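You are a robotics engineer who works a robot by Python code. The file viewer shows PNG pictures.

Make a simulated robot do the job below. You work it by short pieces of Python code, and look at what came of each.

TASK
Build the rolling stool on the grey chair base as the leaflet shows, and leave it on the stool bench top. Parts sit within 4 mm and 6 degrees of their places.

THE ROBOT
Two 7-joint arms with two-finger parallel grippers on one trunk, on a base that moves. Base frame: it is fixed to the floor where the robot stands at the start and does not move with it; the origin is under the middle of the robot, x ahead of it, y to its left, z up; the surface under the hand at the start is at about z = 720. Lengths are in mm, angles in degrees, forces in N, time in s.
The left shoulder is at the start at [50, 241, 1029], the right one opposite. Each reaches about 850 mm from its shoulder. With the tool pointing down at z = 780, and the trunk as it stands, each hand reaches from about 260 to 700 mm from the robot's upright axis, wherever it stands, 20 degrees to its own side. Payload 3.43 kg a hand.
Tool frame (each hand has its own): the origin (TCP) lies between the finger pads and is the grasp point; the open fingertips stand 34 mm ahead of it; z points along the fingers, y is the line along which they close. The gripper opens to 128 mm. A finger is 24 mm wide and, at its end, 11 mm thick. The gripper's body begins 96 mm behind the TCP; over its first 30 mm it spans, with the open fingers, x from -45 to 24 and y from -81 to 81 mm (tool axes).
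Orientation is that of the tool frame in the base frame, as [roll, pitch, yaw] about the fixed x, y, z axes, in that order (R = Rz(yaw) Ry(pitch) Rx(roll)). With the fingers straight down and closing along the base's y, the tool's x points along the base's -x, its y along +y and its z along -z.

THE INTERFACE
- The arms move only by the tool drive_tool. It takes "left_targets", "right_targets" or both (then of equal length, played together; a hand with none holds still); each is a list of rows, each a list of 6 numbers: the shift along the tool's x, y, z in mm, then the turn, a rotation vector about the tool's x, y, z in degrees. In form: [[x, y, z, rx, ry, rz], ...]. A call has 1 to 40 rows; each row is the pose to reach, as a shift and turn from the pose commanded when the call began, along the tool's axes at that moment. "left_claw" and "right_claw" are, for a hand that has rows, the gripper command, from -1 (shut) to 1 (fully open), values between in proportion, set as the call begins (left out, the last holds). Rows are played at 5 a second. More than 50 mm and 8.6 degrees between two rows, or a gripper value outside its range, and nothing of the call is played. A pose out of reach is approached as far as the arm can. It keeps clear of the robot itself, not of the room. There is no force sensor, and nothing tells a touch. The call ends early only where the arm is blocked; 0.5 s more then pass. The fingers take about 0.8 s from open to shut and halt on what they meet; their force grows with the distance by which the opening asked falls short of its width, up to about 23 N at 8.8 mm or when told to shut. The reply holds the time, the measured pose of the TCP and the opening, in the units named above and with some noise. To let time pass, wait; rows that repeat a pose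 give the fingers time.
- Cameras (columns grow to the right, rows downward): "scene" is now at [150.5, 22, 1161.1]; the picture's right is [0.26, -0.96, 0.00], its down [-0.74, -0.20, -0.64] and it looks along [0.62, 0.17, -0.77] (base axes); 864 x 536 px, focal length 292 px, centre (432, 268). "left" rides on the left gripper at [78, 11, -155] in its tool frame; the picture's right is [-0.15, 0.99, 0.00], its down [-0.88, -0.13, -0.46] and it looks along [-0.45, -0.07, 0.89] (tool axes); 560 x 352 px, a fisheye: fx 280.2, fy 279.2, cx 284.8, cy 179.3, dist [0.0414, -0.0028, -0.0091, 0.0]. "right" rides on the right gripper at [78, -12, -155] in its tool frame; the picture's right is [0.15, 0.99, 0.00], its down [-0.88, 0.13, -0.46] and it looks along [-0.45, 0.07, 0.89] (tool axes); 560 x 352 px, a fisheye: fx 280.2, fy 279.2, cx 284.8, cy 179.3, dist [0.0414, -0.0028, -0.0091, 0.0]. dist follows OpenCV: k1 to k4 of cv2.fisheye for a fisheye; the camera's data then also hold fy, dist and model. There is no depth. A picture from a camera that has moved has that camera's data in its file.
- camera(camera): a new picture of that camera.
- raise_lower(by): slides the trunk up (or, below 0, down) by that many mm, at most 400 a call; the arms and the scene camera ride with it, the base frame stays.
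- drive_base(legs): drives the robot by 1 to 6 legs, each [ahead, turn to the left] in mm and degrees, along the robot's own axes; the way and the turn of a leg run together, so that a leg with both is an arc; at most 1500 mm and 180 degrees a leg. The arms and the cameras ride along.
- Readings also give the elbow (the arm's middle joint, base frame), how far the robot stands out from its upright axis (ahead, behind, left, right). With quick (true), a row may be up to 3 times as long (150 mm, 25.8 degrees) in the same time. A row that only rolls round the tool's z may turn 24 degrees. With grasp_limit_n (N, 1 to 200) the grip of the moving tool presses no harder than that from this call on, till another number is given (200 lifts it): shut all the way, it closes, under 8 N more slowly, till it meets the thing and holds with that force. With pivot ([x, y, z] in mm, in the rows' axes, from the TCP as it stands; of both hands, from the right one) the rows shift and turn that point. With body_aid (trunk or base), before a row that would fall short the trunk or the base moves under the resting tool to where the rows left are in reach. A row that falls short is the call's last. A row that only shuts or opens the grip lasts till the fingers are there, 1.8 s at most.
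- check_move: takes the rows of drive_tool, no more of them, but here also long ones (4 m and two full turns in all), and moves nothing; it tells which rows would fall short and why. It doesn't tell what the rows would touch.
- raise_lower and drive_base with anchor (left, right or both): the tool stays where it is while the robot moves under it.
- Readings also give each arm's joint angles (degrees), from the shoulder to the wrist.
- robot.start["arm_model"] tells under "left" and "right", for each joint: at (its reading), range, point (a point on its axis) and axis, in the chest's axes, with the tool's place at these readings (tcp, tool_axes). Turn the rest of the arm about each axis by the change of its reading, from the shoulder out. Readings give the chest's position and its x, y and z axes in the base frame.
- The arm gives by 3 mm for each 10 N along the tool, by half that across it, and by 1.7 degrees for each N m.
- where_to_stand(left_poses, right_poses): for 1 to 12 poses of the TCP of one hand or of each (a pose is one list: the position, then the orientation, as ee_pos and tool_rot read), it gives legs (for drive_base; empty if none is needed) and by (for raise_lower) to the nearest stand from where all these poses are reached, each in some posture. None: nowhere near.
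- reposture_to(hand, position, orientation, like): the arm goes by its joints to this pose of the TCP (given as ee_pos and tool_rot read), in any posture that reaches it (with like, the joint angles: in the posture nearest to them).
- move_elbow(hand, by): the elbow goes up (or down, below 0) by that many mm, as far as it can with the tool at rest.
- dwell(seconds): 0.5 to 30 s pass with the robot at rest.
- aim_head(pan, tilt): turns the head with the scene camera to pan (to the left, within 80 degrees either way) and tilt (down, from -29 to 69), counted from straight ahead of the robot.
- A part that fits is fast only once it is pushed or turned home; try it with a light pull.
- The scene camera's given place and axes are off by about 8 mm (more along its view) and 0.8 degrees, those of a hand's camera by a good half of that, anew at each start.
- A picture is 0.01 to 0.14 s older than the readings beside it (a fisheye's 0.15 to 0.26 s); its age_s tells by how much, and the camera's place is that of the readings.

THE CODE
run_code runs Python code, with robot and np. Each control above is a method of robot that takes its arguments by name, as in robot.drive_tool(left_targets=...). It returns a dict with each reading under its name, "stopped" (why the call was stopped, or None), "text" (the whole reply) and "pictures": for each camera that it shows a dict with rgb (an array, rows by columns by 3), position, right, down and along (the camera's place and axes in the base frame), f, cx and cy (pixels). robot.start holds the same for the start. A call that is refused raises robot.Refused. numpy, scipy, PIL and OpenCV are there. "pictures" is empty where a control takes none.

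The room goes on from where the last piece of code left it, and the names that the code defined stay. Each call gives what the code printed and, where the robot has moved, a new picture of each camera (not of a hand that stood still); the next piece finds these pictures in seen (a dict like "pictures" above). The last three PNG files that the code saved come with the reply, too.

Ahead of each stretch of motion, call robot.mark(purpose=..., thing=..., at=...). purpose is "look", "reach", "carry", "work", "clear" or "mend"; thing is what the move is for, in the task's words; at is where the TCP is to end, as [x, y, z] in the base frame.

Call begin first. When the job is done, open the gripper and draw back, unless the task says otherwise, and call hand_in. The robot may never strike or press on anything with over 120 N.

Request:
begin()

```text
The code runs in /workdir/runs/start0.
clock: 0.0
left_ee_pos: [424.2, 351.6, 1104.5]
left_tool_rot: [-180.0, 0.0, -179.9]
left_grip_width: 127.8
left_joint angles: [-19.8, 139.7, 37.2, 77.9, 134.6, -104.2, 19.0]
left_elbow: [148.2, 433.9, 1252.9]
right_ee_pos: [440.4, -6.7, 1066.4]
right_tool_rot: [-179.9, 0.1, -180.0]
right_grip_width: 127.8
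right_joint angles: [115.8, 5.4, -74.6, 66.9, 108.6, -115.2, 69.2]
right_elbow: [327.6, -251.0, 1167.9]
trunk travel left (down, up): [-200.0, 201.0]
robot x, y, heading: [-0.7, -0.6, -0.0]
stands out: [485.0, 280.0, 504.0, 320.0]
chest position: [0.6, 0.4, 1028.8]
chest axes: [[1.0, 0.0, 0.0], [0.0, 1.0, 0.0], [0.0, 0.0, 1.0]]
head pan, tilt: [15.2, 50.3]
at 0 s; pictures: scene, right, left
```

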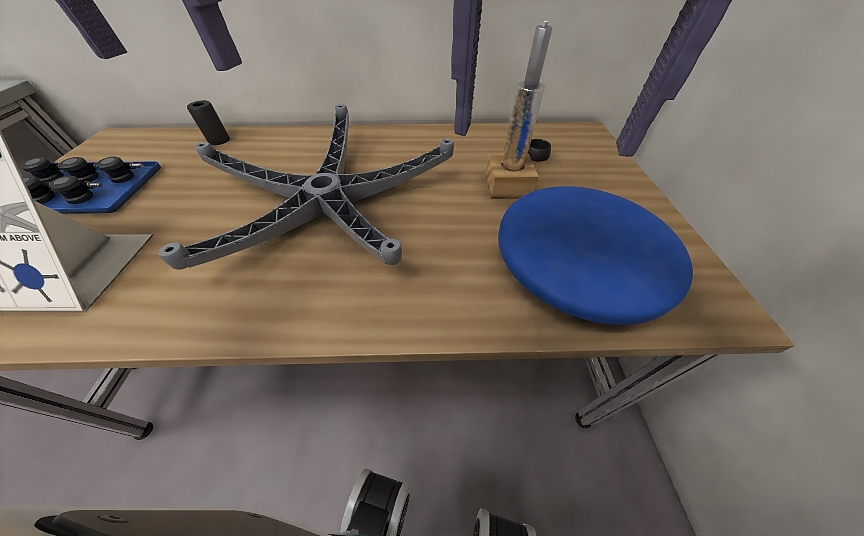

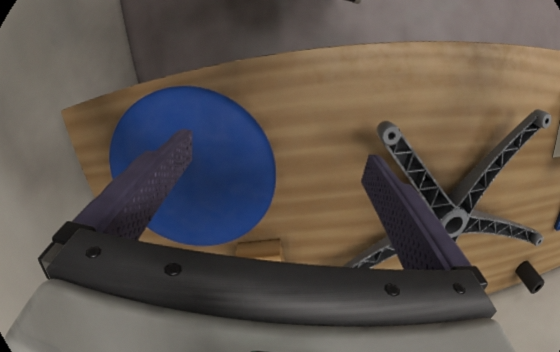

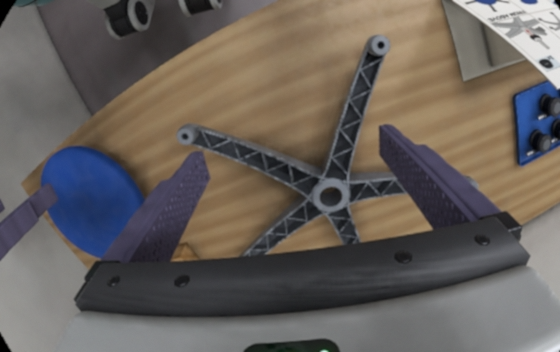

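```python
from PIL import Image
import cv2, json
def save(p,name,scale=1,box=None):
    im=Image.fromarray(p['rgb'])
    if box: im=im.crop(box)
    if scale!=1: im=im.resize((int(im.width*scale),int(im.height*scale)),Image.LANCZOS)
    im.save(name)
S0=robot.start['pictures']
print({k:{a:b for a,b in v.items() if a!='rgb'} for k,v in S0.items()})
print(robot.start['arm_model'])
robot.mark(purpose="look",thing="leaflet",at=[424,352,1104])
r=robot.aim_head(pan=58,tilt=36)
print(r['text'])
S1=r['pictures'].get('scene') or robot.camera(camera='scene')['pictures']['scene']
save(S1,'a.png',2)
```

```text
{'scene': {'position': array([ 150.5,   22. , 1161.1]), 'right': array([ 0.2629, -0.9648,  0.    ]), 'down': array([-0.742 , -0.2022, -0.6392]), 'along': array([ 0.6167,  0.1681, -0.7691]), 'f': 292.1, 'cx': 432.0, 'cy': 268.0, 'age_s': 0.023}, 'right': {'position': array([ 363.3,  -19. , 1221.1]), 'right': array([-1.447e-01,  9.894e-01, -5.000e-04]), 'down': array([0.8808, 0.1291, 0.4555]), 'along': array([ 0.4507,  0.0655, -0.8903]), 'f': 280.2, 'cx': 284.8, 'cy': 179.3, 'fy': 279.2, 'dist': array([ 0.0414, -0.0028, -0.0091,  0.    ]), 'model': 'fisheye', 'age_s': 0.163}, 'left': {'position': array([ 345.4,  364.4, 1259.9]), 'right': array([0.1452, 0.9894, 0.0012]), 'down': array([ 0.8801, -0.1296,  0.4569]), 'along': array([ 0.4522, -0.0653, -0.8896]), 'f': 280.2, 'cx': 284.8, 'cy': 179.3, 'fy': 279.2, 'dist': array([ 0.0414, -0.0028, -0.0091,  0.    ]), 'model': 'fisheye', 'age_s': 0.17}}
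{'left': {'at': [-19.81, 139.68, 37.16, 77.9, 134.61, -104.19, 19.02], 'range': [[-66.0, 170.0], [-23.0, 147.0], [-147.0, 147.0], [2.0, 144.0], [-164.0, 164.0], [-115.0, 115.0], [-172.0, 172.0]], 'point': [[50.0, 176.8, 0.0], [50.0, 241.2, 0.0], [74.0, 301.3, 66.7], [147.7, 432.5, 224.3], [237.1, 416.9, 261.6], [424.1, 352.7, 311.7], [424.2, 352.7, 256.7]], 'axis': [[0.0, -1.0, 0.0], [0.9408, 0.0, -0.3389], [-0.2584, -0.647, -0.7174], [0.3936, 0.6077, -0.6898], [-0.9168, 0.3147, -0.2458], [-0.3246, -0.9458, -0.0003], [-0.0007, -0.0001, 1.0]], 'slides': [False, False, False, False, False, False, False], 'tcp': [424.3, 352.7, 75.7], 'tool_axes': [[-1.0, -0.0014, -0.0007], [-0.0014, 1.0, 0.0001], [0.0007, 0.0001, -1.0]]}, 'right': {'at': [115.75, 5.39, -74.64, 66.89, 108.61, -115.17, 69.22], 'range': [[-66.0, 170.0], [-23.0, 147.0], [-147.0, 147.0], [2.0, 144.0], [-164.0, 164.0], [-115.0, 115.0], [-172.0, 172.0]], 'point': [[50.0, -176.7, 0.0], [50.0, -241.1, 0.0], [133.4, -249.9, 40.2], [327.3, -251.1, 139.7], [374.9, -179.1, 186.3], [440.4, -6.5, 273.0], [440.4, -6.5, 218.0]], 'axis': [[0.0, -1.0, 0.0], [0.4345, 0.0, -0.9007], [0.8967, -0.094, 0.4326], [-0.4414, -0.2636, 0.8577], [0.3211, 0.8461, 0.4253], [0.9349, -0.3548, 0.0], [0.0, 0.0001, -1.0]], 'slides': [False, False, False, False, False, False, False], 'tcp': [440.4, -6.5, 37.0], 'tool_axes': [[-1.0, 0.0001, 0.0], [0.0001, 1.0, 0.0001], [0.0, 0.0001, -1.0]]}}
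clock: 1.5
left_ee_pos: [424.2, 351.6, 1104.5]
left_tool_rot: [-180.0, 0.0, -179.9]
left_grip_width: 127.8
left_joint angles: [-19.8, 139.7, 37.2, 77.9, 134.6, -104.2, 19.0]
left_elbow: [148.2, 433.9, 1252.9]
right_ee_pos: [440.4, -6.7, 1066.4]
right_tool_rot: [-179.9, 0.1, -180.0]
right_grip_width: 127.8
right_joint angles: [115.8, 5.4, -74.6, 66.9, 108.6, -115.2, 69.2]
right_elbow: [327.6, -251.0, 1167.9]
trunk travel left (down, up): [-200.0, 201.0]
robot x, y, heading: [-0.7, -0.6, -0.0]
stands out: [485.0, 280.0, 504.0, 320.0]
chest position: [0.6, 0.4, 1028.7]
chest axes: [[1.0, 0.0, 0.0], [0.0, 1.0, 0.0], [0.0, 0.0, 1.0]]
head pan, tilt: [57.9, 36.0]
at 2 s; pictures: scene, a.png
```

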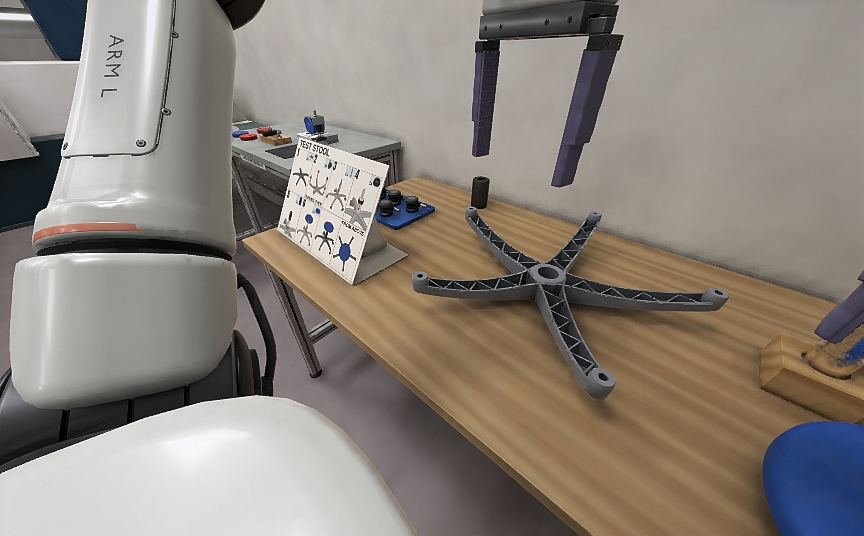

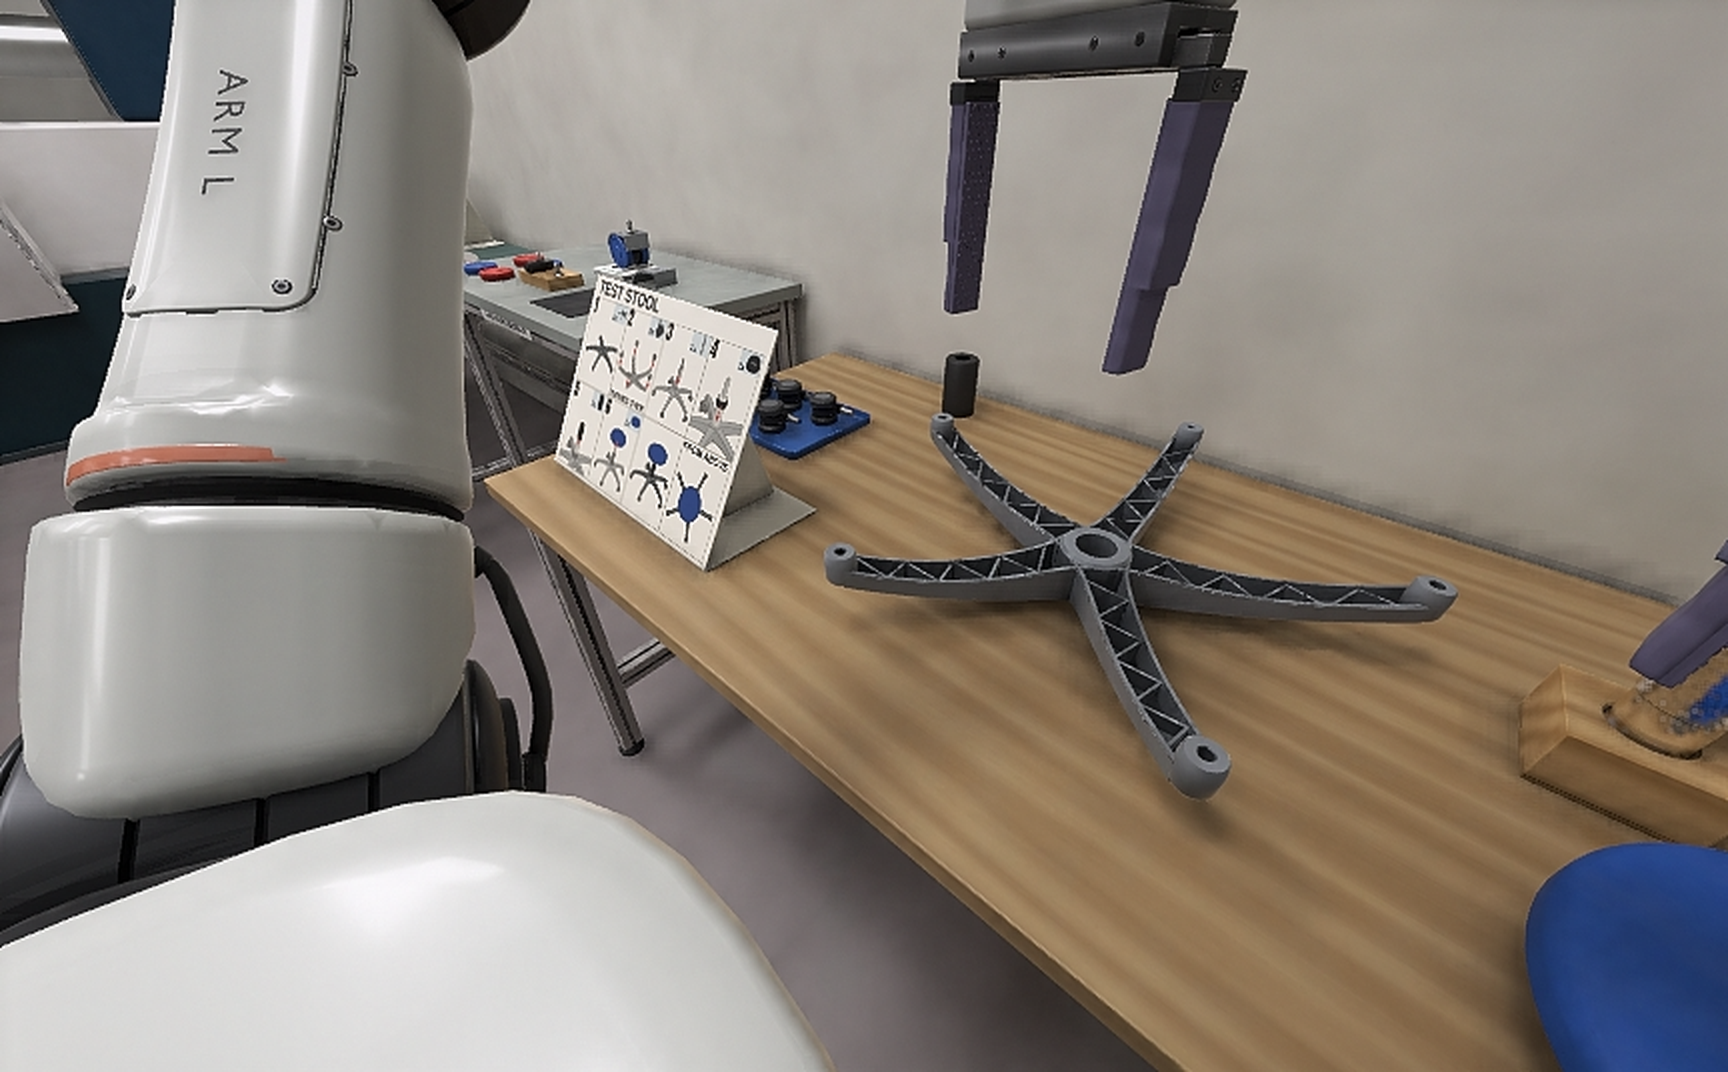

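```python
from scipy.spatial.transform import Rotation as Rot, Slerp
from scipy.optimize import least_squares
def ray(p,u,v):
    if p.get('model')=='fisheye':
        K=np.array([[p['f'],0,p['cx']],[0,p['fy'],p['cy']],[0,0,1.]])
        x=(u-p['cx'])/p['f']; y=(v-p['cy'])/p['fy']; td=np.hypot(x,y); k=p['dist']; t=td
        for _ in range(20):
            t=t-(t*(1+k[0]*t**2+k[1]*t**4+k[2]*t**6+k[3]*t**8)-td)/(1+3*k[0]*t**2+5*k[1]*t**4+7*k[2]*t**6+9*k[3]*t**8)
        s=np.sin(t)/max(td,1e-9); d=np.array([x*s,y*s,np.cos(t)])
    else:
        d=np.array([(u-p['cx'])/p['f'],(v-p['cy'])/p['f'],1.])
    d=d[0]*np.array(p['right'])+d[1]*np.array(p['down'])+d[2]*np.array(p['along'])
    return np.array(p['position'],float),d/np.linalg.norm(d)
def proj(p,X):
    X=np.atleast_2d(np.array(X,float))-p['position']
    c=np.stack([X@p['right'],X@p['down'],X@p['along']],1)
    if p.get('model')=='fisheye':
        r=np.hypot(c[:,0],c[:,1]); t=np.arctan2(r,c[:,2]); k=p['dist']
        td=t*(1+k[0]*t**2+k[1]*t**4+k[2]*t**6+k[3]*t**8); s=td/np.maximum(r,1e-9)
        o=np.stack([p['cx']+p['f']*c[:,0]*s,p['cy']+p['fy']*c[:,1]*s],1)
    else:
        o=np.stack([p['cx']+p['f']*c[:,0]/c[:,2],p['cy']+p['f']*c[:,1]/c[:,2]],1)
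    return o if len(o)>1 else o[0]
def onz(p,u,v,z):
    o,d=ray(p,u,v); return o+d*(z-o[2])/d[2]
def tri(*obs):
    A=np.zeros((3,3));b=np.zeros(3);rs=[]
    for p,u,v in obs:
        o,d=ray(p,u,v);M=np.eye(3)-np.outer(d,d);A+=M;b+=M@o;rs.append((o,M))
    X=np.linalg.solve(A,b)
    return X.round(1),[round(float(np.linalg.norm(M@(X-o))),1) for o,M in rs]
np.set_printoptions(precision=1,suppress=True,linewidth=150)
A=S0['scene']
for n,uv in dict(frontR=(794,346),backR=(602,122),backL=(104,128),front0=(0,364)).items(): print(n,onz(A,*uv,720))
for n,uv in dict(frontL=(243,241),backL=(417,177),leafR=(354,285),leafL=(277,229),foot=(408,255),trayR=(435,210),trayF=(395,229)).items(): print(n,onz(S1,*uv,720))
print(tri((A,321,182),(S1,548,272),(S0['left'],331,195),(S0['right'],455,223)))
print(tri((A,170,249),(S1,420,275),(S0['left'],379,46),(S0['right'],545,119)))
print(tri((A,391,246),(S1,603,376),(S0['left'],185,135),(S0['right'],391,134)))
# rectify
fr=[robot.camera(camera='scene')['pictures']['scene']['rgb'].astype(float) for i in range(6)]
m=np.mean(fr,0).astype(np.uint8)
src=np.float32([[299.5,138.5],[389,165],[353.5,285],[277,229]]);dst=np.float32([[0,0],[1200,0],[1200,850],[0,850]])
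Image.fromarray(cv2.warpPerspective(m,cv2.getPerspectiveTransform(src,dst),(1200,850),flags=cv2.INTER_CUBIC)).save('a.png')
save(A,'b.png',2)
```

```text
frontR [ 499.9 -485.6  720. ]
backR [1269.5 -264.8  720. ]
backL [ 796.  1307.3  720. ]
front0 [143.3 710.6 720. ]
frontL [  39.9 1052.1  720. ]
backL [ 787.7 1278.2  720. ]
leafR [256.2 663.8 720. ]
leafL [ 141.9 1079.4  720. ]
foot [434.9 712.  720. ]
trayR [663.6 925.8 720. ]
trayF [472.5 872.2 720. ]
(array([646.9, 414.1, 768.3]), [7.9, 8.7, 3.2, 2.2])
(array([359.6, 514.1, 809.2]), [9.6, 3.2, 1.5, 5.2])
(array([464.5, 169.8, 806.9]), [8.8, 7.8, 1.3, 2.9])
at 2 s; pictures: a.png, b.png
```

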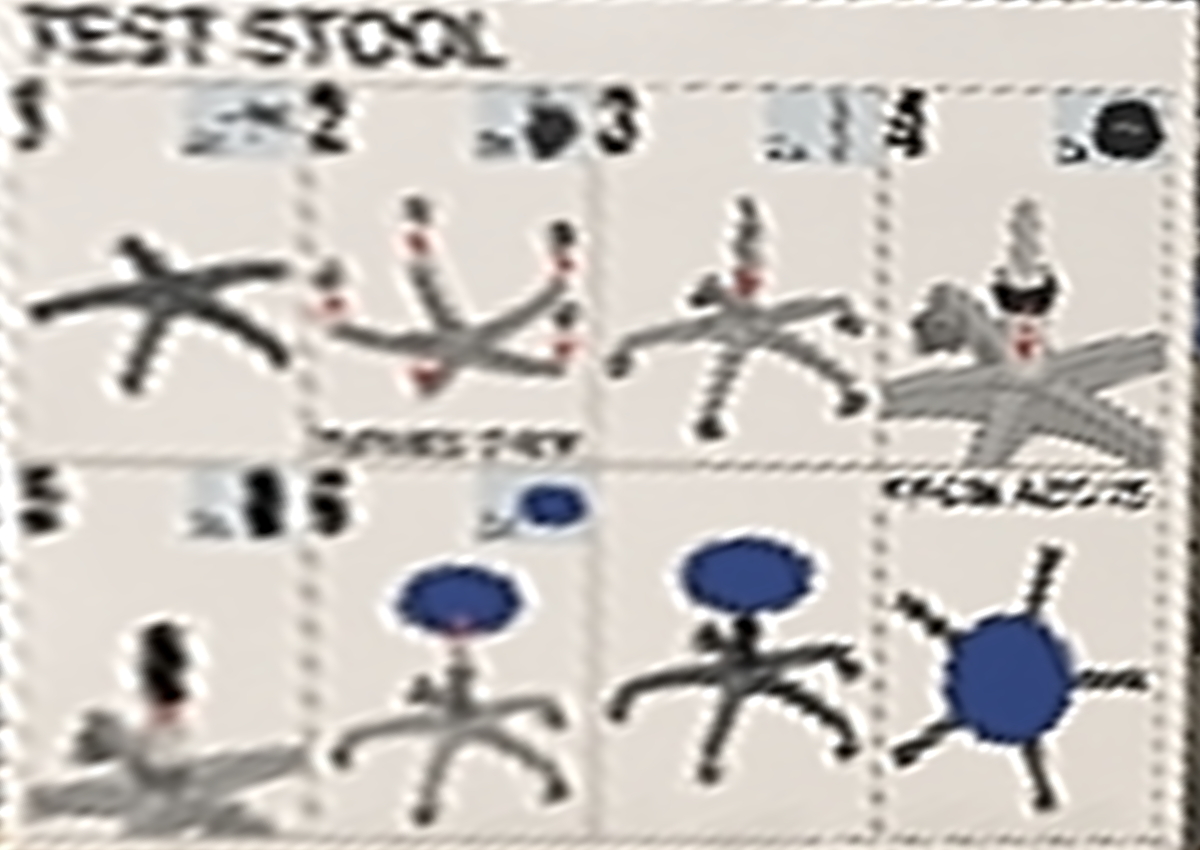

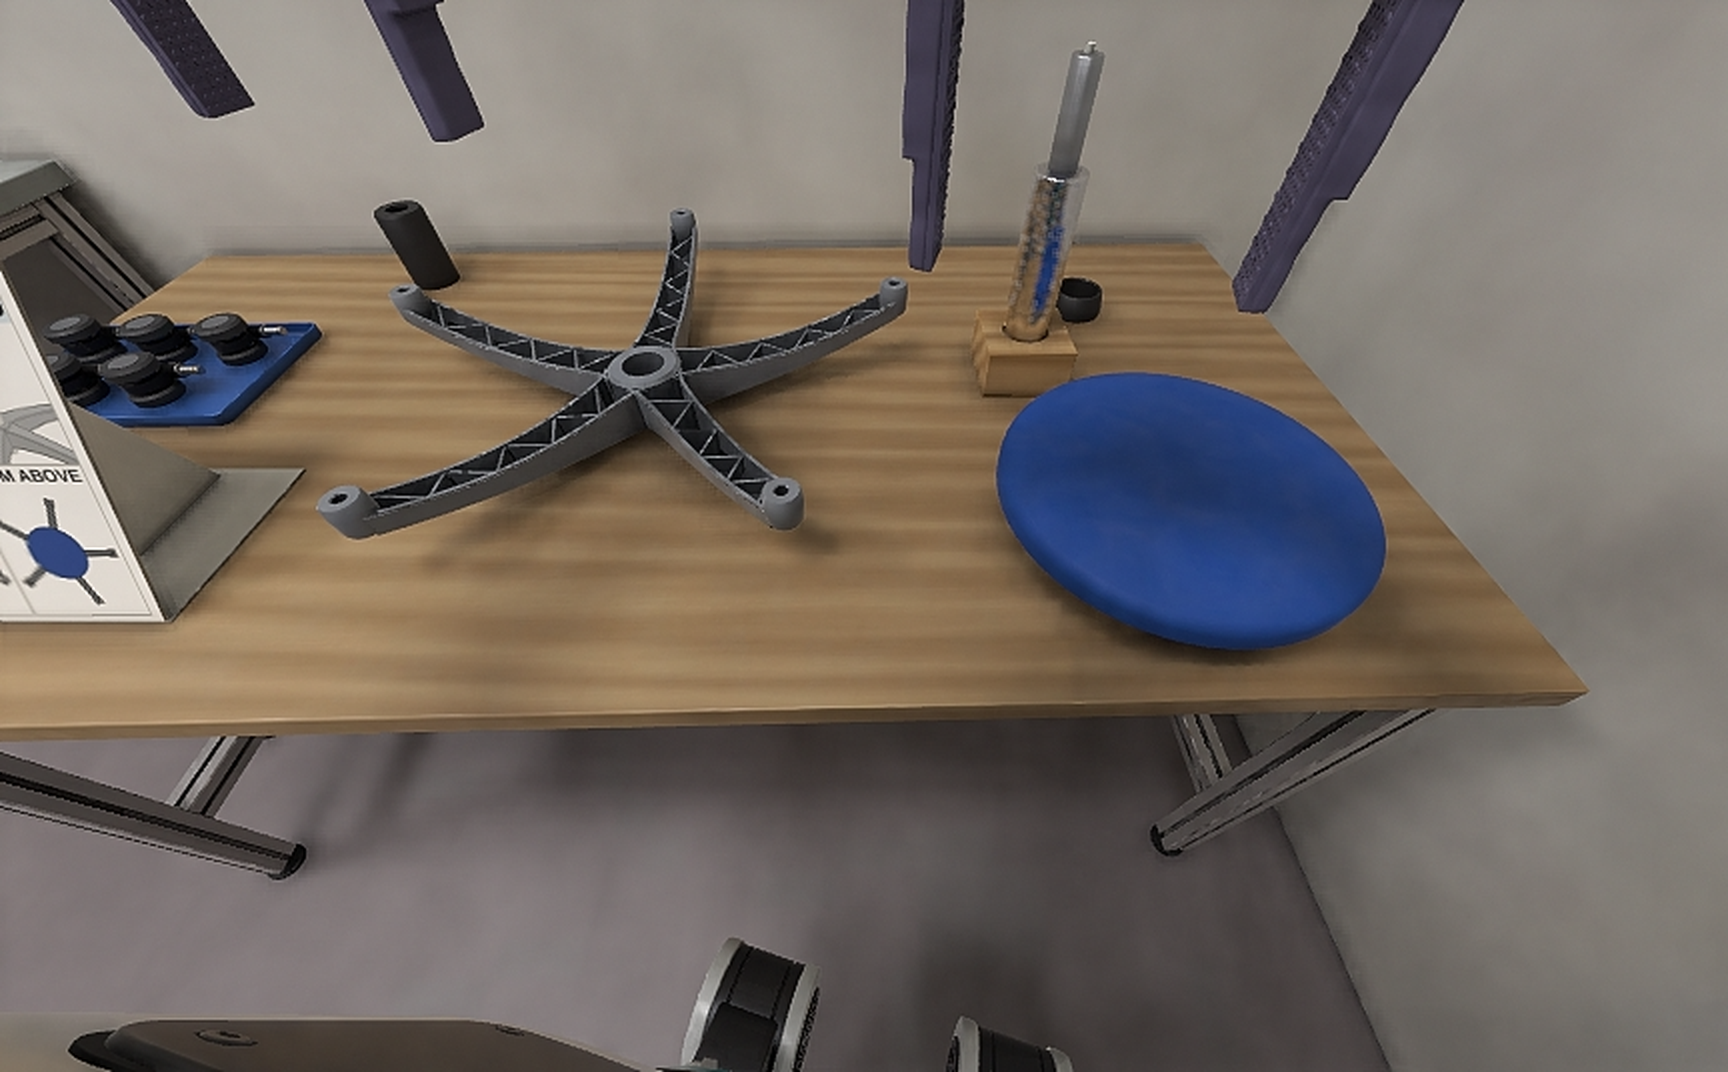

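```python
th=np.radians(16.65)
RB=np.array([[np.cos(th),-np.sin(th),0],[np.sin(th),np.cos(th),0],[0,0,1]])  # bench->base
def B(X): return np.array(X,float)@RB
def W(X): return np.array(X,float)@RB.T
print('wheels',onz(A,375,500,50),onz(A,500,530,50))
print('legs',B(onz(A,145,432,0)),B(onz(A,584,420,0)))
print('other bench',B(onz(S1,401,143,720)),B(onz(S1,401,143,760)),B(onz(S1,290,170,720)))
print('wall right',B(onz(A,695,535,0)),B(onz(A,640,415,0)))
for n,uv in dict(cover=(217,139),collar=(540,155),block1=(490,197),block2=(537,197)).items(): print(n,B(onz(A,*uv,720)))
robot.mark(purpose="look",thing="stool bench",at=[424,352,1104])
r=robot.aim_head(pan=0,tilt=69)
S2=r['pictures']['scene']
print({a:b for a,b in S2.items() if a!='rgb'},{a:b for a,b in S1.items() if a!='rgb'})
save(S2,'a.png',2)
```

```text
wheels [129.7 192.4  50. ] [ 160.7 -174.9   50. ]
legs [388.8 983.8   0. ] [ 388.8 -576.4    0. ]
other bench [1532.2 1536.1  720. ] [1412.  1407.3  760. ] [ 776.7 1549.3  720. ]
wall right [  76.8 -792.9    0. ] [ 400.2 -786.3    0. ]
cover [1053.5  622.9  720. ]
collar [ 934.4 -353.9  720. ]
block1 [ 740.6 -179.3  720. ]
block2 [ 737.7 -294.9  720. ]
Traceback (most recent call last):
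  File "code3", line 13, in <module>
    S2=r['pictures']['scene']
       ~~~~~~~~~~~~~^^^^^^^^^
KeyError: 'scene'
at 3 s; pictures: scene
```

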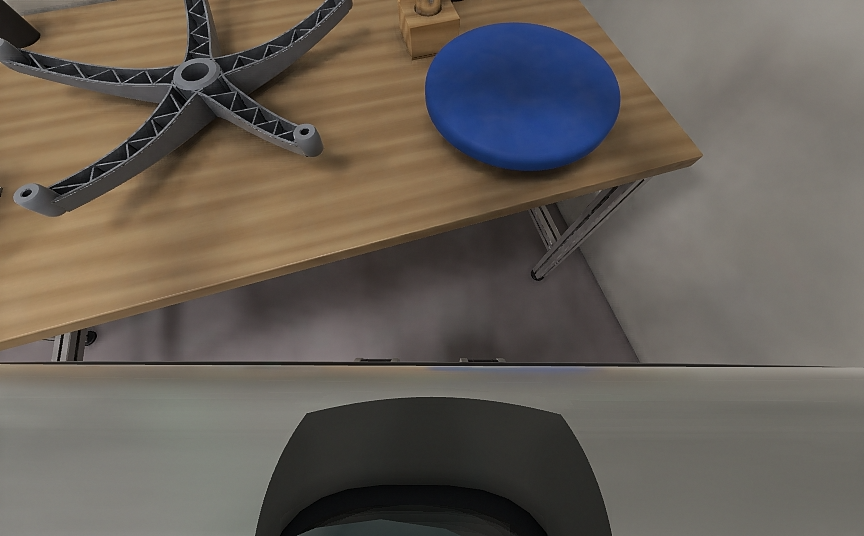

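```python
def cam(c): return robot.camera(camera=c)['pictures'][c]
S2=cam('scene')
print(S2['position'],S1['position'],A['position'])
save(S0['left'],'a.png',2.5); save(S0['right'],'b.png',2.5)
save(A,'c.png',8,(0,140,180,230))
for uv in [(111,162),(72,162),(38,163),(63,184),(30,184)]: print(B(onz(A,*uv,780)))
print('stem tips',B(onz(A,142,165,755)),B(onz(A,100,185,755)))
print('leaf top',B(tri((S1,389,165),(A,-3,125))[0]))
def rpy(Rm): return Rot.from_matrix(Rm).as_euler('xyz',degrees=True)
def frame(z,x):
    z=np.array(z,float);z/=np.linalg.norm(z);x=np.array(x,float);x-=z*(x@z);x/=np.linalg.norm(x)
    return np.stack([x,np.cross(z,x),z],1)
def pose6(P,Rm): return [float(a) for a in list(W(P))+list(rpy(RB@Rm))]
for P,Rm in [((1053,623,800),frame((1,0,-0.5),(0,0,1))),((1053,623,800),frame((0,0,-1),(-1,0,0))),((870,930,755),frame((0,0,-1),(0,1,0)))]:
    r=robot.where_to_stand(left_poses=[pose6(P,Rm)]); print(r['text'])
```

```text
[ 129.7   -0.  1137.8] [ 121.    81.3 1183.6] [ 150.5   22.  1161.1]
[821.  741.4 780. ]
[823.3 836.1 780. ]
[820.7 914.9 780. ]
[730.7 786.5 780. ]
[732.5 860.1 780. ]
stem tips [848.5 702.6 755. ] [762.5 748.9 755. ]
leaf top [534.8 509.4 999.1]
legs: [[0.0, -90.0], [-450.0, 0.0], [0.0, 60.0]]
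by: -100.0
legs: None
by: None
legs: [[0.0, -84.3], [-753.7, 0.0], [0.0, 54.3]]
by: -100.0
at 3 s; pictures: scene, a.png, b.png, c.png
```

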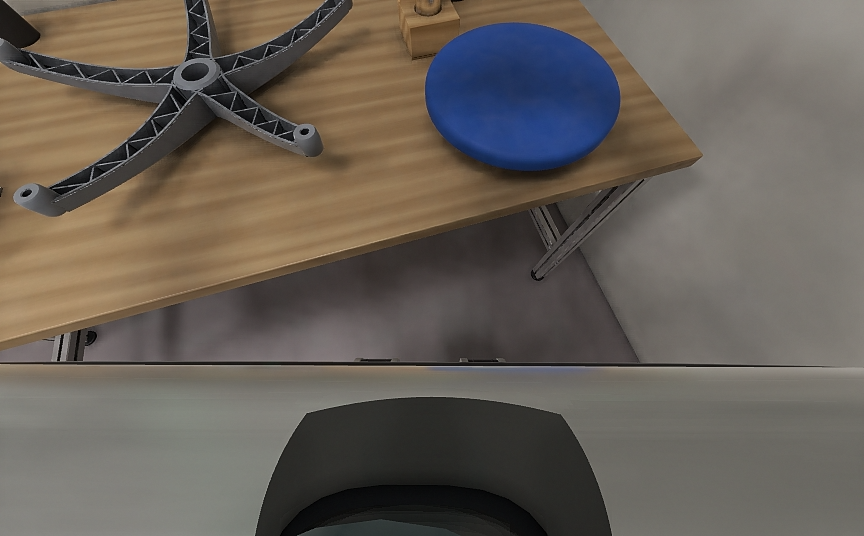

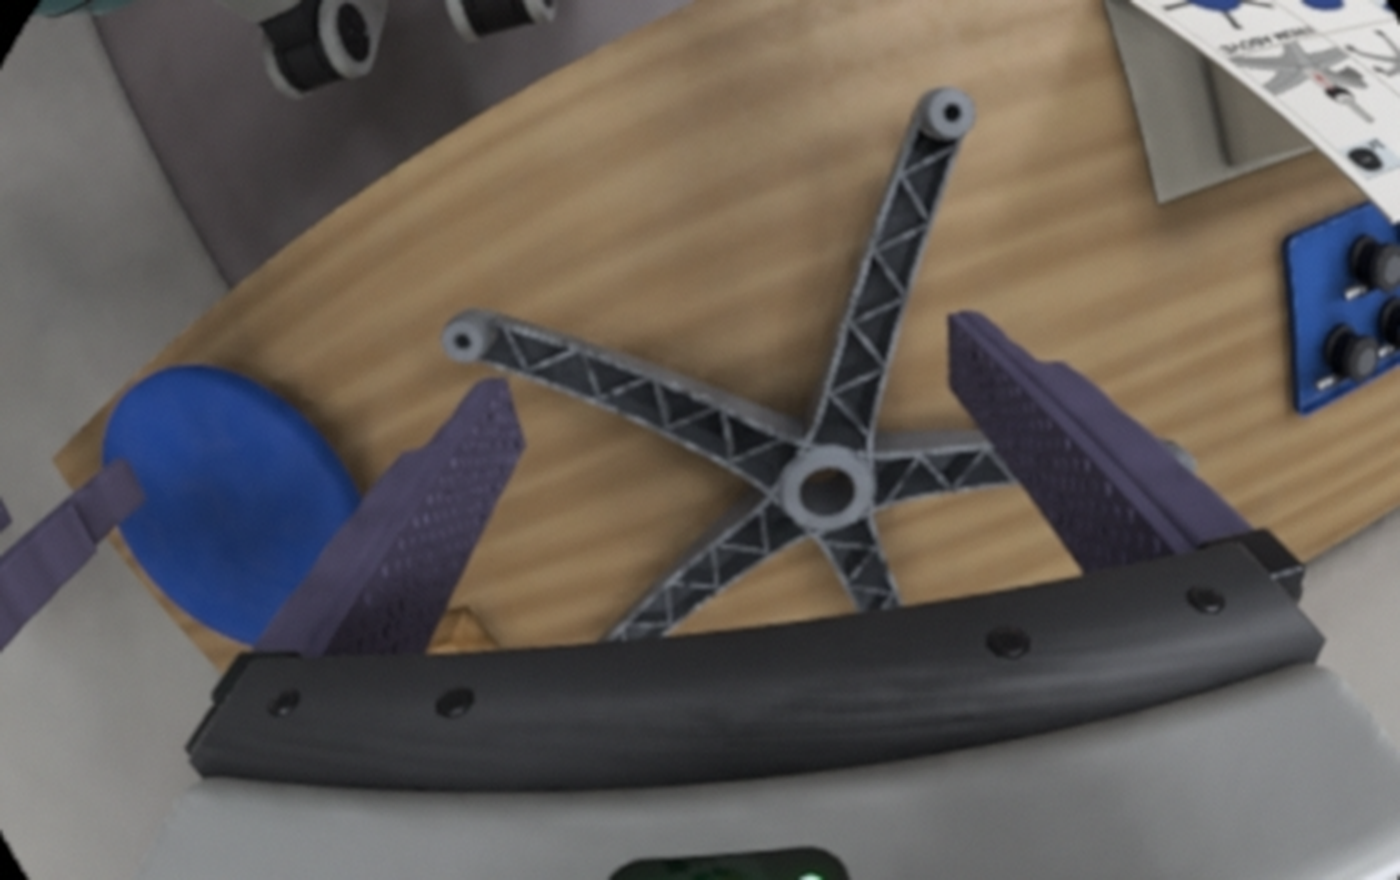

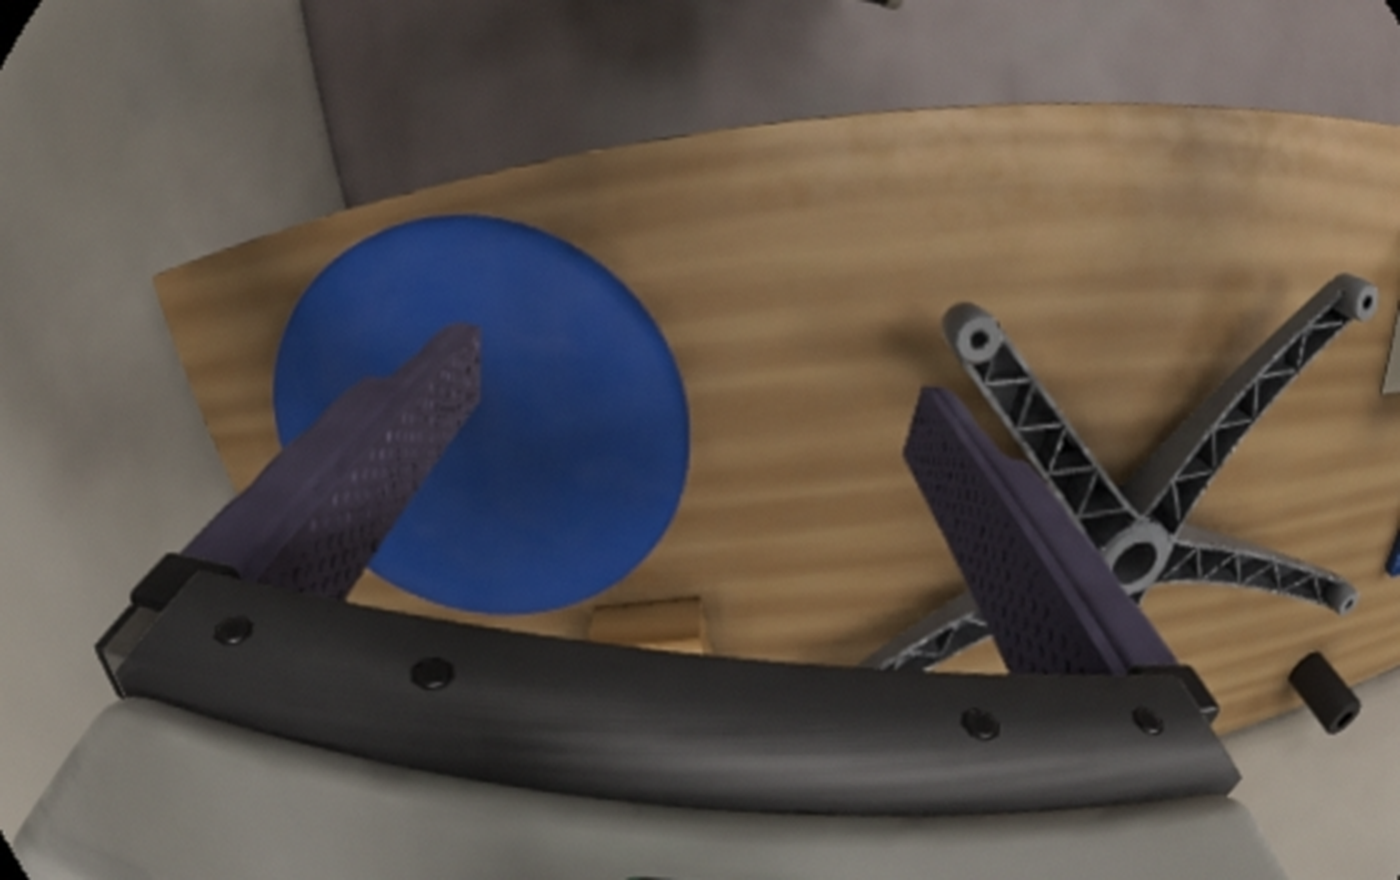

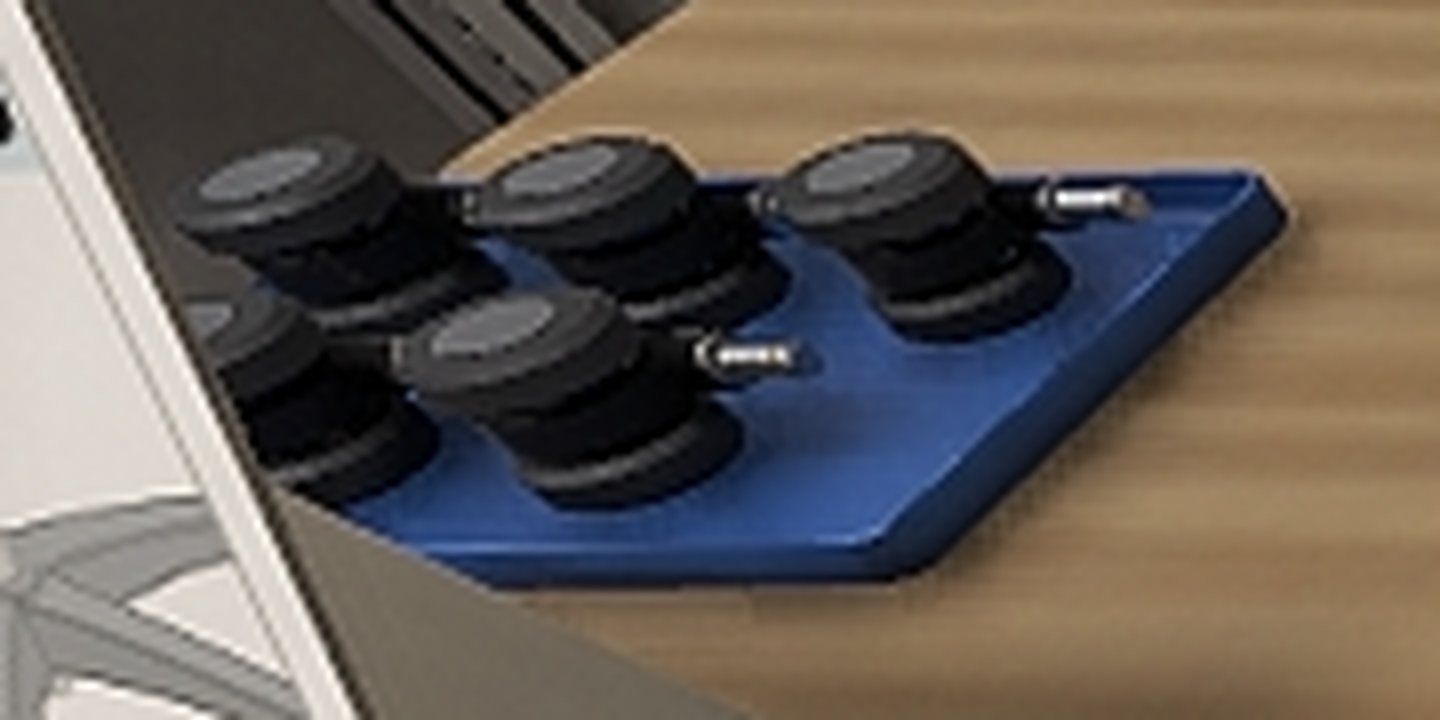

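```python
import time
def legs_end(legs,x=0,y=0,h=0):
    for d,t in legs:
        if abs(t)<1e-6: x+=d*np.cos(np.radians(h));y+=d*np.sin(np.radians(h))
        else:
            R=d/np.radians(t); x+=R*(np.sin(np.radians(h+t))-np.sin(np.radians(h))); y-=R*(np.cos(np.radians(h+t))-np.cos(np.radians(h))); h+=t
    return x,y,h
t0=time.time()
for hand in ['l','r','b']:
  for u in [760,820,880,940]:
    for v in [200,500]:
        Rm=frame((0,0,-1),(-1,0,0))
        kw={}
        if hand in 'lb': kw['left_poses']=[pose6((u if hand=='l' else u-80,v+(200 if hand=='b' else 0),780),Rm)]
        if hand in 'rb': kw['right_poses']=[pose6((u if hand=='r' else u-80,v-(200 if hand=='b' else 0),780),Rm)]
        r=robot.where_to_stand(**kw)
        if r.get('legs') is not None:
            x,y,h=legs_end(r['legs']); print(hand,u,v,B((x,y,0))[:2],round(h-16.65),r['by'])
        else: print(hand,u,v,None)
print(time.time()-t0)
```

```text
l 760 200 [165.2  29. ] -17 0.0
l 760 500 [186.7 100.7] -17 0.0
l 820 200 [143.7 -43. ] -47 -100.0
l 820 500 [157.6 266. ] -32 0.0
l 880 200 [136.2 194.2] -77 0.0
l 880 500 [150.4 503. ] -77 -100.0
l 940 200 [136.2 194.2] -77 0.0
l 940 500 [171.9 574.8] -77 -100.0
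r 760 200 [179.2 337.8] 13 0.0
r 760 500 [128.9 431.1] 43 0.0
r 820 200 [114.9 122.1] 73 0.0
r 820 500 [107.4 359.3] 73 0.0
r 880 200 [136.2 194.2] 73 0.0
r 880 500 [150.4 503. ] 73 -100.0
r 940 200 [157.6 266. ] 73 -100.0
r 940 500 [150.4 503. ] 73 -100.0
b 760 200 [186.7 100.7] -2 0.0
b 760 500 [201.1 409.5] -2 0.0
b 820 200 [208.2 172.5] -2 0.0
b 820 500 [222.  481.6] -2 0.0
b 880 200 [229.8 244.3] -2 0.0
b 880 500 [222.  481.6] -2 0.0
b 940 200 None
b 940 500 None
14.938234567642212
at 3 s; pictures: scene
```

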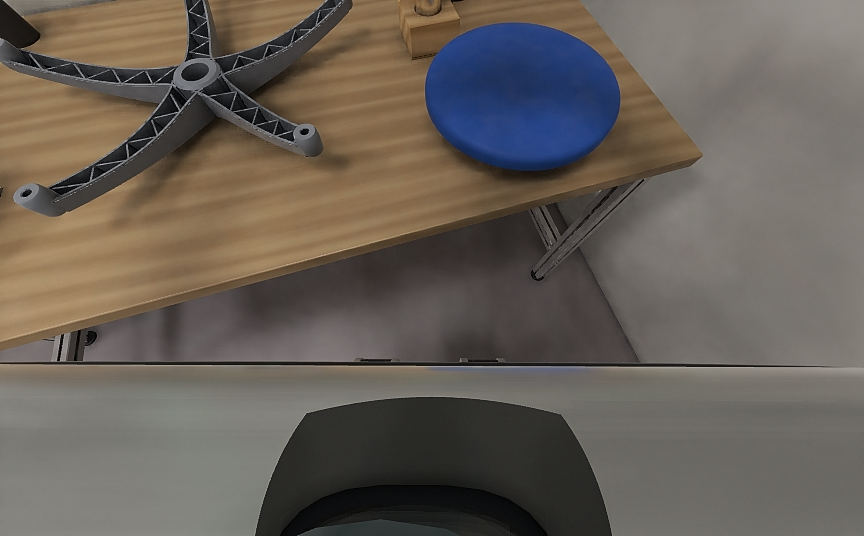

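```python
AM=robot.start['arm_model']
def fk(h,q):
    m=AM[h];R=np.eye(3);t=np.zeros(3);pts=[];axs=[]
    for i in range(7):
        p=np.array(m['point'][i]);a=np.array(m['axis'][i]);a=a/np.linalg.norm(a)
        pts.append(R@p+t);axs.append(R@a)
        an=np.radians(q[i]-m['at'][i]);K=np.array([[0,-a[2],a[1]],[a[2],0,-a[0]],[-a[1],a[0],0]])
        Ri=np.eye(3)+np.sin(an)*K+(1-np.cos(an))*K@K
        t=R@(p-Ri@p)+t;R=R@Ri
    return R@np.array(m['tcp'])+t,R@np.array(m['tool_axes']).T,np.array(pts),np.array(axs)
def onplane(p,u,v,ax,val):
    o,d=ray(p,u,v);o=B(o);d=B(d);return o+d*(val-o[ax])/d[ax]
print(onplane(S1,389,165,1,560),onplane(S1,299.5,138.5,1,993))
def ikstep(h,q,P,Rm,it=30,pref=None,wp=0.0):
    q=np.array(q,float);rg=np.array(AM[h]['range'])
    for _ in range(it):
        p,R,pts,ax=fk(h,q)
        e=np.r_[P-p,200*Rot.from_matrix(Rm@R.T).as_rotvec()]
        if np.abs(e).max()<0.2: break
        J=np.vstack([np.cross(ax,p-pts).T,200*ax.T])
        marg=np.minimum(q-rg[:,0],rg[:,1]-q); w=np.clip(marg/25,0.03,1)
        Jw=J*w; dq=w*(Jw.T@np.linalg.solve(Jw@Jw.T+100*np.eye(6),e))
        dq=np.degrees(dq);dq*=min(1,15/max(np.abs(dq).max(),1e-9))
        q=np.clip(q+dq,rg[:,0],rg[:,1])
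    p,R,pts,ax=fk(h,q)
    return q,np.linalg.norm(P-p),np.degrees(np.linalg.norm(Rot.from_matrix(Rm@R.T).as_rotvec()))
def Rz(a): return Rot.from_euler('z',a,degrees=True).as_matrix()
def tochest(st,P,Rm):
    R=Rz(st[2]);return R.T@(np.array(P,float)-[st[0],st[1],1029+st[3]]),R.T@Rm
def fromchest(st,X): return np.array(X)@Rz(st[2]).T+[st[0],st[1],1029+st[3]]
rng=np.random.default_rng(0)
def sols(h,st,P,Rm,n=25):
    p,R=tochest(st,P,Rm);rg=np.array(AM[h]['range']);out=[]
    for i in range(n):
        q0=rg[:,0]+(rg[:,1]-rg[:,0])*rng.uniform(.1,.9,7)
        q,e,a=ikstep(h,q0,p,R,40)
        if e<1 and a<1: out.append(q)
    return out
def leafdist(X):
    X=np.atleast_2d(X);a=np.array([436,720.]);b=np.array([545,1010.]);c=np.array([621,720.])
    def sd(p,a,b):
        t=np.clip(((p-a)@(b-a))/((b-a)@(b-a)),0,1);return np.linalg.norm(p-a-t[:,None]*(b-a),axis=1)
    p=X[:,[0,2]];d=np.minimum(sd(p,a,b),sd(p,b,c))
    ins=(p[:,1]<720+(p[:,0]-436)*290/109)&(p[:,1]<720+(621-p[:,0])*290/76);d[ins]=0
    dv=np.maximum(0,np.maximum(555-X[:,1],X[:,1]-997));return np.hypot(d,dv)
def armpts(h,st,q):
    p,R,pts,ax=fk(h,q);L=lambda a,b,n:np.linspace(a,b,n)
    X=np.vstack([L(pts[1],pts[3],10),L(pts[3],pts[5],12),L(pts[5],p-110*R[:,2],4),[p+R@[85,0,-160]],[p+R@[-10,60,-110]],[p+R@[-10,-60,-110]],[p+R@[0,0,10]]])
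    r=np.r_[[62]*10,[55]*12,[50]*4,35,38,38,35]
    return fromchest(st,X),r
def clear(h,st,q):
    X,r=armpts(h,st,q);return (leafdist(X)-r).min()
def margin(h,q):
    rg=np.array(AM[h]['range']);return np.minimum(q-rg[:,0],rg[:,1]-q).min()
def pickR(phi,camstem=True):
    s,c=np.sin(np.radians(phi)),np.cos(np.radians(phi))
    return frame((0,-s,-c),np.array((0,-c,s))*(1 if camstem else -1))
t0=time.time()
for st in [(215,600,0,100),(215,700,0,150),(185,600,-17,150),(185,700,-17,150),(160,650,-32,180)]:
  for phi in [0,30]:
    o=[]
    for P in [(735,786,757),(735,865,757),(825,742,757),(825,915,757)]:
        ss=sols('left',st,P,pickR(phi),16)
        ss=[q for q in ss if margin('left',q)>3]
        o.append(round(max([clear('left',st,q) for q in ss])) if ss else None)
    print(st,phi,o)
print(time.time()-t0)
print(robot.check_move(left_targets=[[0,0,50,0,0,0],[-50,50,50,0,0,0]]))
```

```text
[580.4 560.  983.2] [597.3 993.  975.3]
(215, 600, 0, 100) 0 [51, -47, 18, 59]
(215, 600, 0, 100) 30 [31, 46, -20, None]
(215, 700, 0, 150) 0 [5, 51, None, -24]
(215, 700, 0, 150) 30 [11, 37, -15, -5]
(185, 600, -17, 150) 0 [-5, 29, 77, 54]
(185, 600, -17, 150) 30 [46, 46, 83, 32]
(185, 700, -17, 150) 0 [52, 51, 82, 91]
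(185, 700, -17, 150) 30 [2, 25, 5, 48]
(160, 650, -32, 180) 0 [52, 52, 103, 90]
(160, 650, -32, 180) 30 [47, 46, 36, 63]
8.059804677963257
{'stopped': None, 'text': 'every row is in reach', 'every row is in reach': '', 'pictures': {}}
at 3 s; pictures: scene
```

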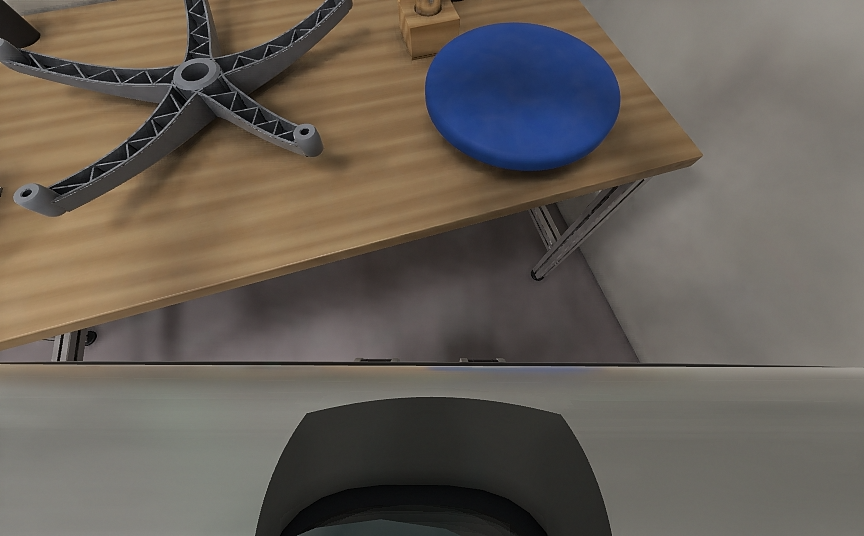

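```python
from PIL import ImageDraw
def montage(items,name,h=12,z=9,cols=7,gain=1.0):
    n=len(items);s=(2*h+1)*z;rows=(n+cols-1)//cols
    M=Image.new('RGB',(cols*(s+4),rows*(s+4)),(255,255,255))
    for i,(lab,p,u,v) in enumerate(items):
        T=np.float32([[1/z,0,u-(s-1)/2/z],[0,1/z,v-(s-1)/2/z]])
        c=cv2.warpAffine(p['rgb'],T,(s,s),flags=cv2.INTER_CUBIC|cv2.WARP_INVERSE_MAP)
        if gain!=1: c=(255*(c/255.)**(1/gain)).astype(np.uint8)
        im=Image.fromarray(c);d=ImageDraw.Draw(im);m=(s-1)/2
        for a,b in [(-1,0),(1,0),(0,1),(0,-1)]: d.line([m+a*4,m+b*4,m+a*2*z,m+b*2*z],fill=(255,0,0))
        d.text((2,2),f"{lab} {u:.1f},{v:.1f}",fill=(255,255,0));M.paste(im,((i%cols)*(s+4),(i//cols)*(s+4)))
    M.save(name)
L0=S0['left'];R0=S0['right']
PICS=dict(A=A,S1=S1,S2=S2,L0=L0,R0=R0)
obs=[('s144','A',169,248.7),('s216','A',390.5,245),('s288','A',447,141.5),('s0','A',340.7,106.5),('s72','A',201,144.5),('hub','A',321,181.5),
('s144','S1',420,275.3),('s216','S1',603,375.7),('s288','S1',717.5,292),('s0','S1',595,213),('s72','S1',471,208.5),('hub','S1',548,272),
('s144','S2',26,192.5),('s216','S2',304,131.5),('hub','S2',196,71.5),
('s144','L0',380.3,44.7),('s216','L0',184.3,136),('hub','L0',330.3,195),
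('s144','R0',546,120.3),('s216','R0',391,135.3),('s72','R0',539,241),('hub','R0',454,224),
('cFR','A',793.5,345.5),('cFR','S2',702,155.5),('cFR','L0',21.5,184),('cFR','R0',61,109.5),
('foot','A',152,234),('foot','S1',408,255),('foot','L0',463,81),('foot','R0',553.5,157),
('trF','A',113,208),('trF','S1',396,225),('trF','L0',514,96),('trB','A',157,162),('trB','S1',433,206),('trB','L0',520,164),
('cov','A',199,103),('cov','S1',480.5,178),('cov','R0',538,286.5),('lfBR','A',82,310),('lfBR','S1',353.5,285),('lfTR','S1',389,165)]
montage([(f'{a} {b}',PICS[b],u,v) for a,b,u,v in obs],'a.png')
```

```text
at 3 s; pictures: a.png
```

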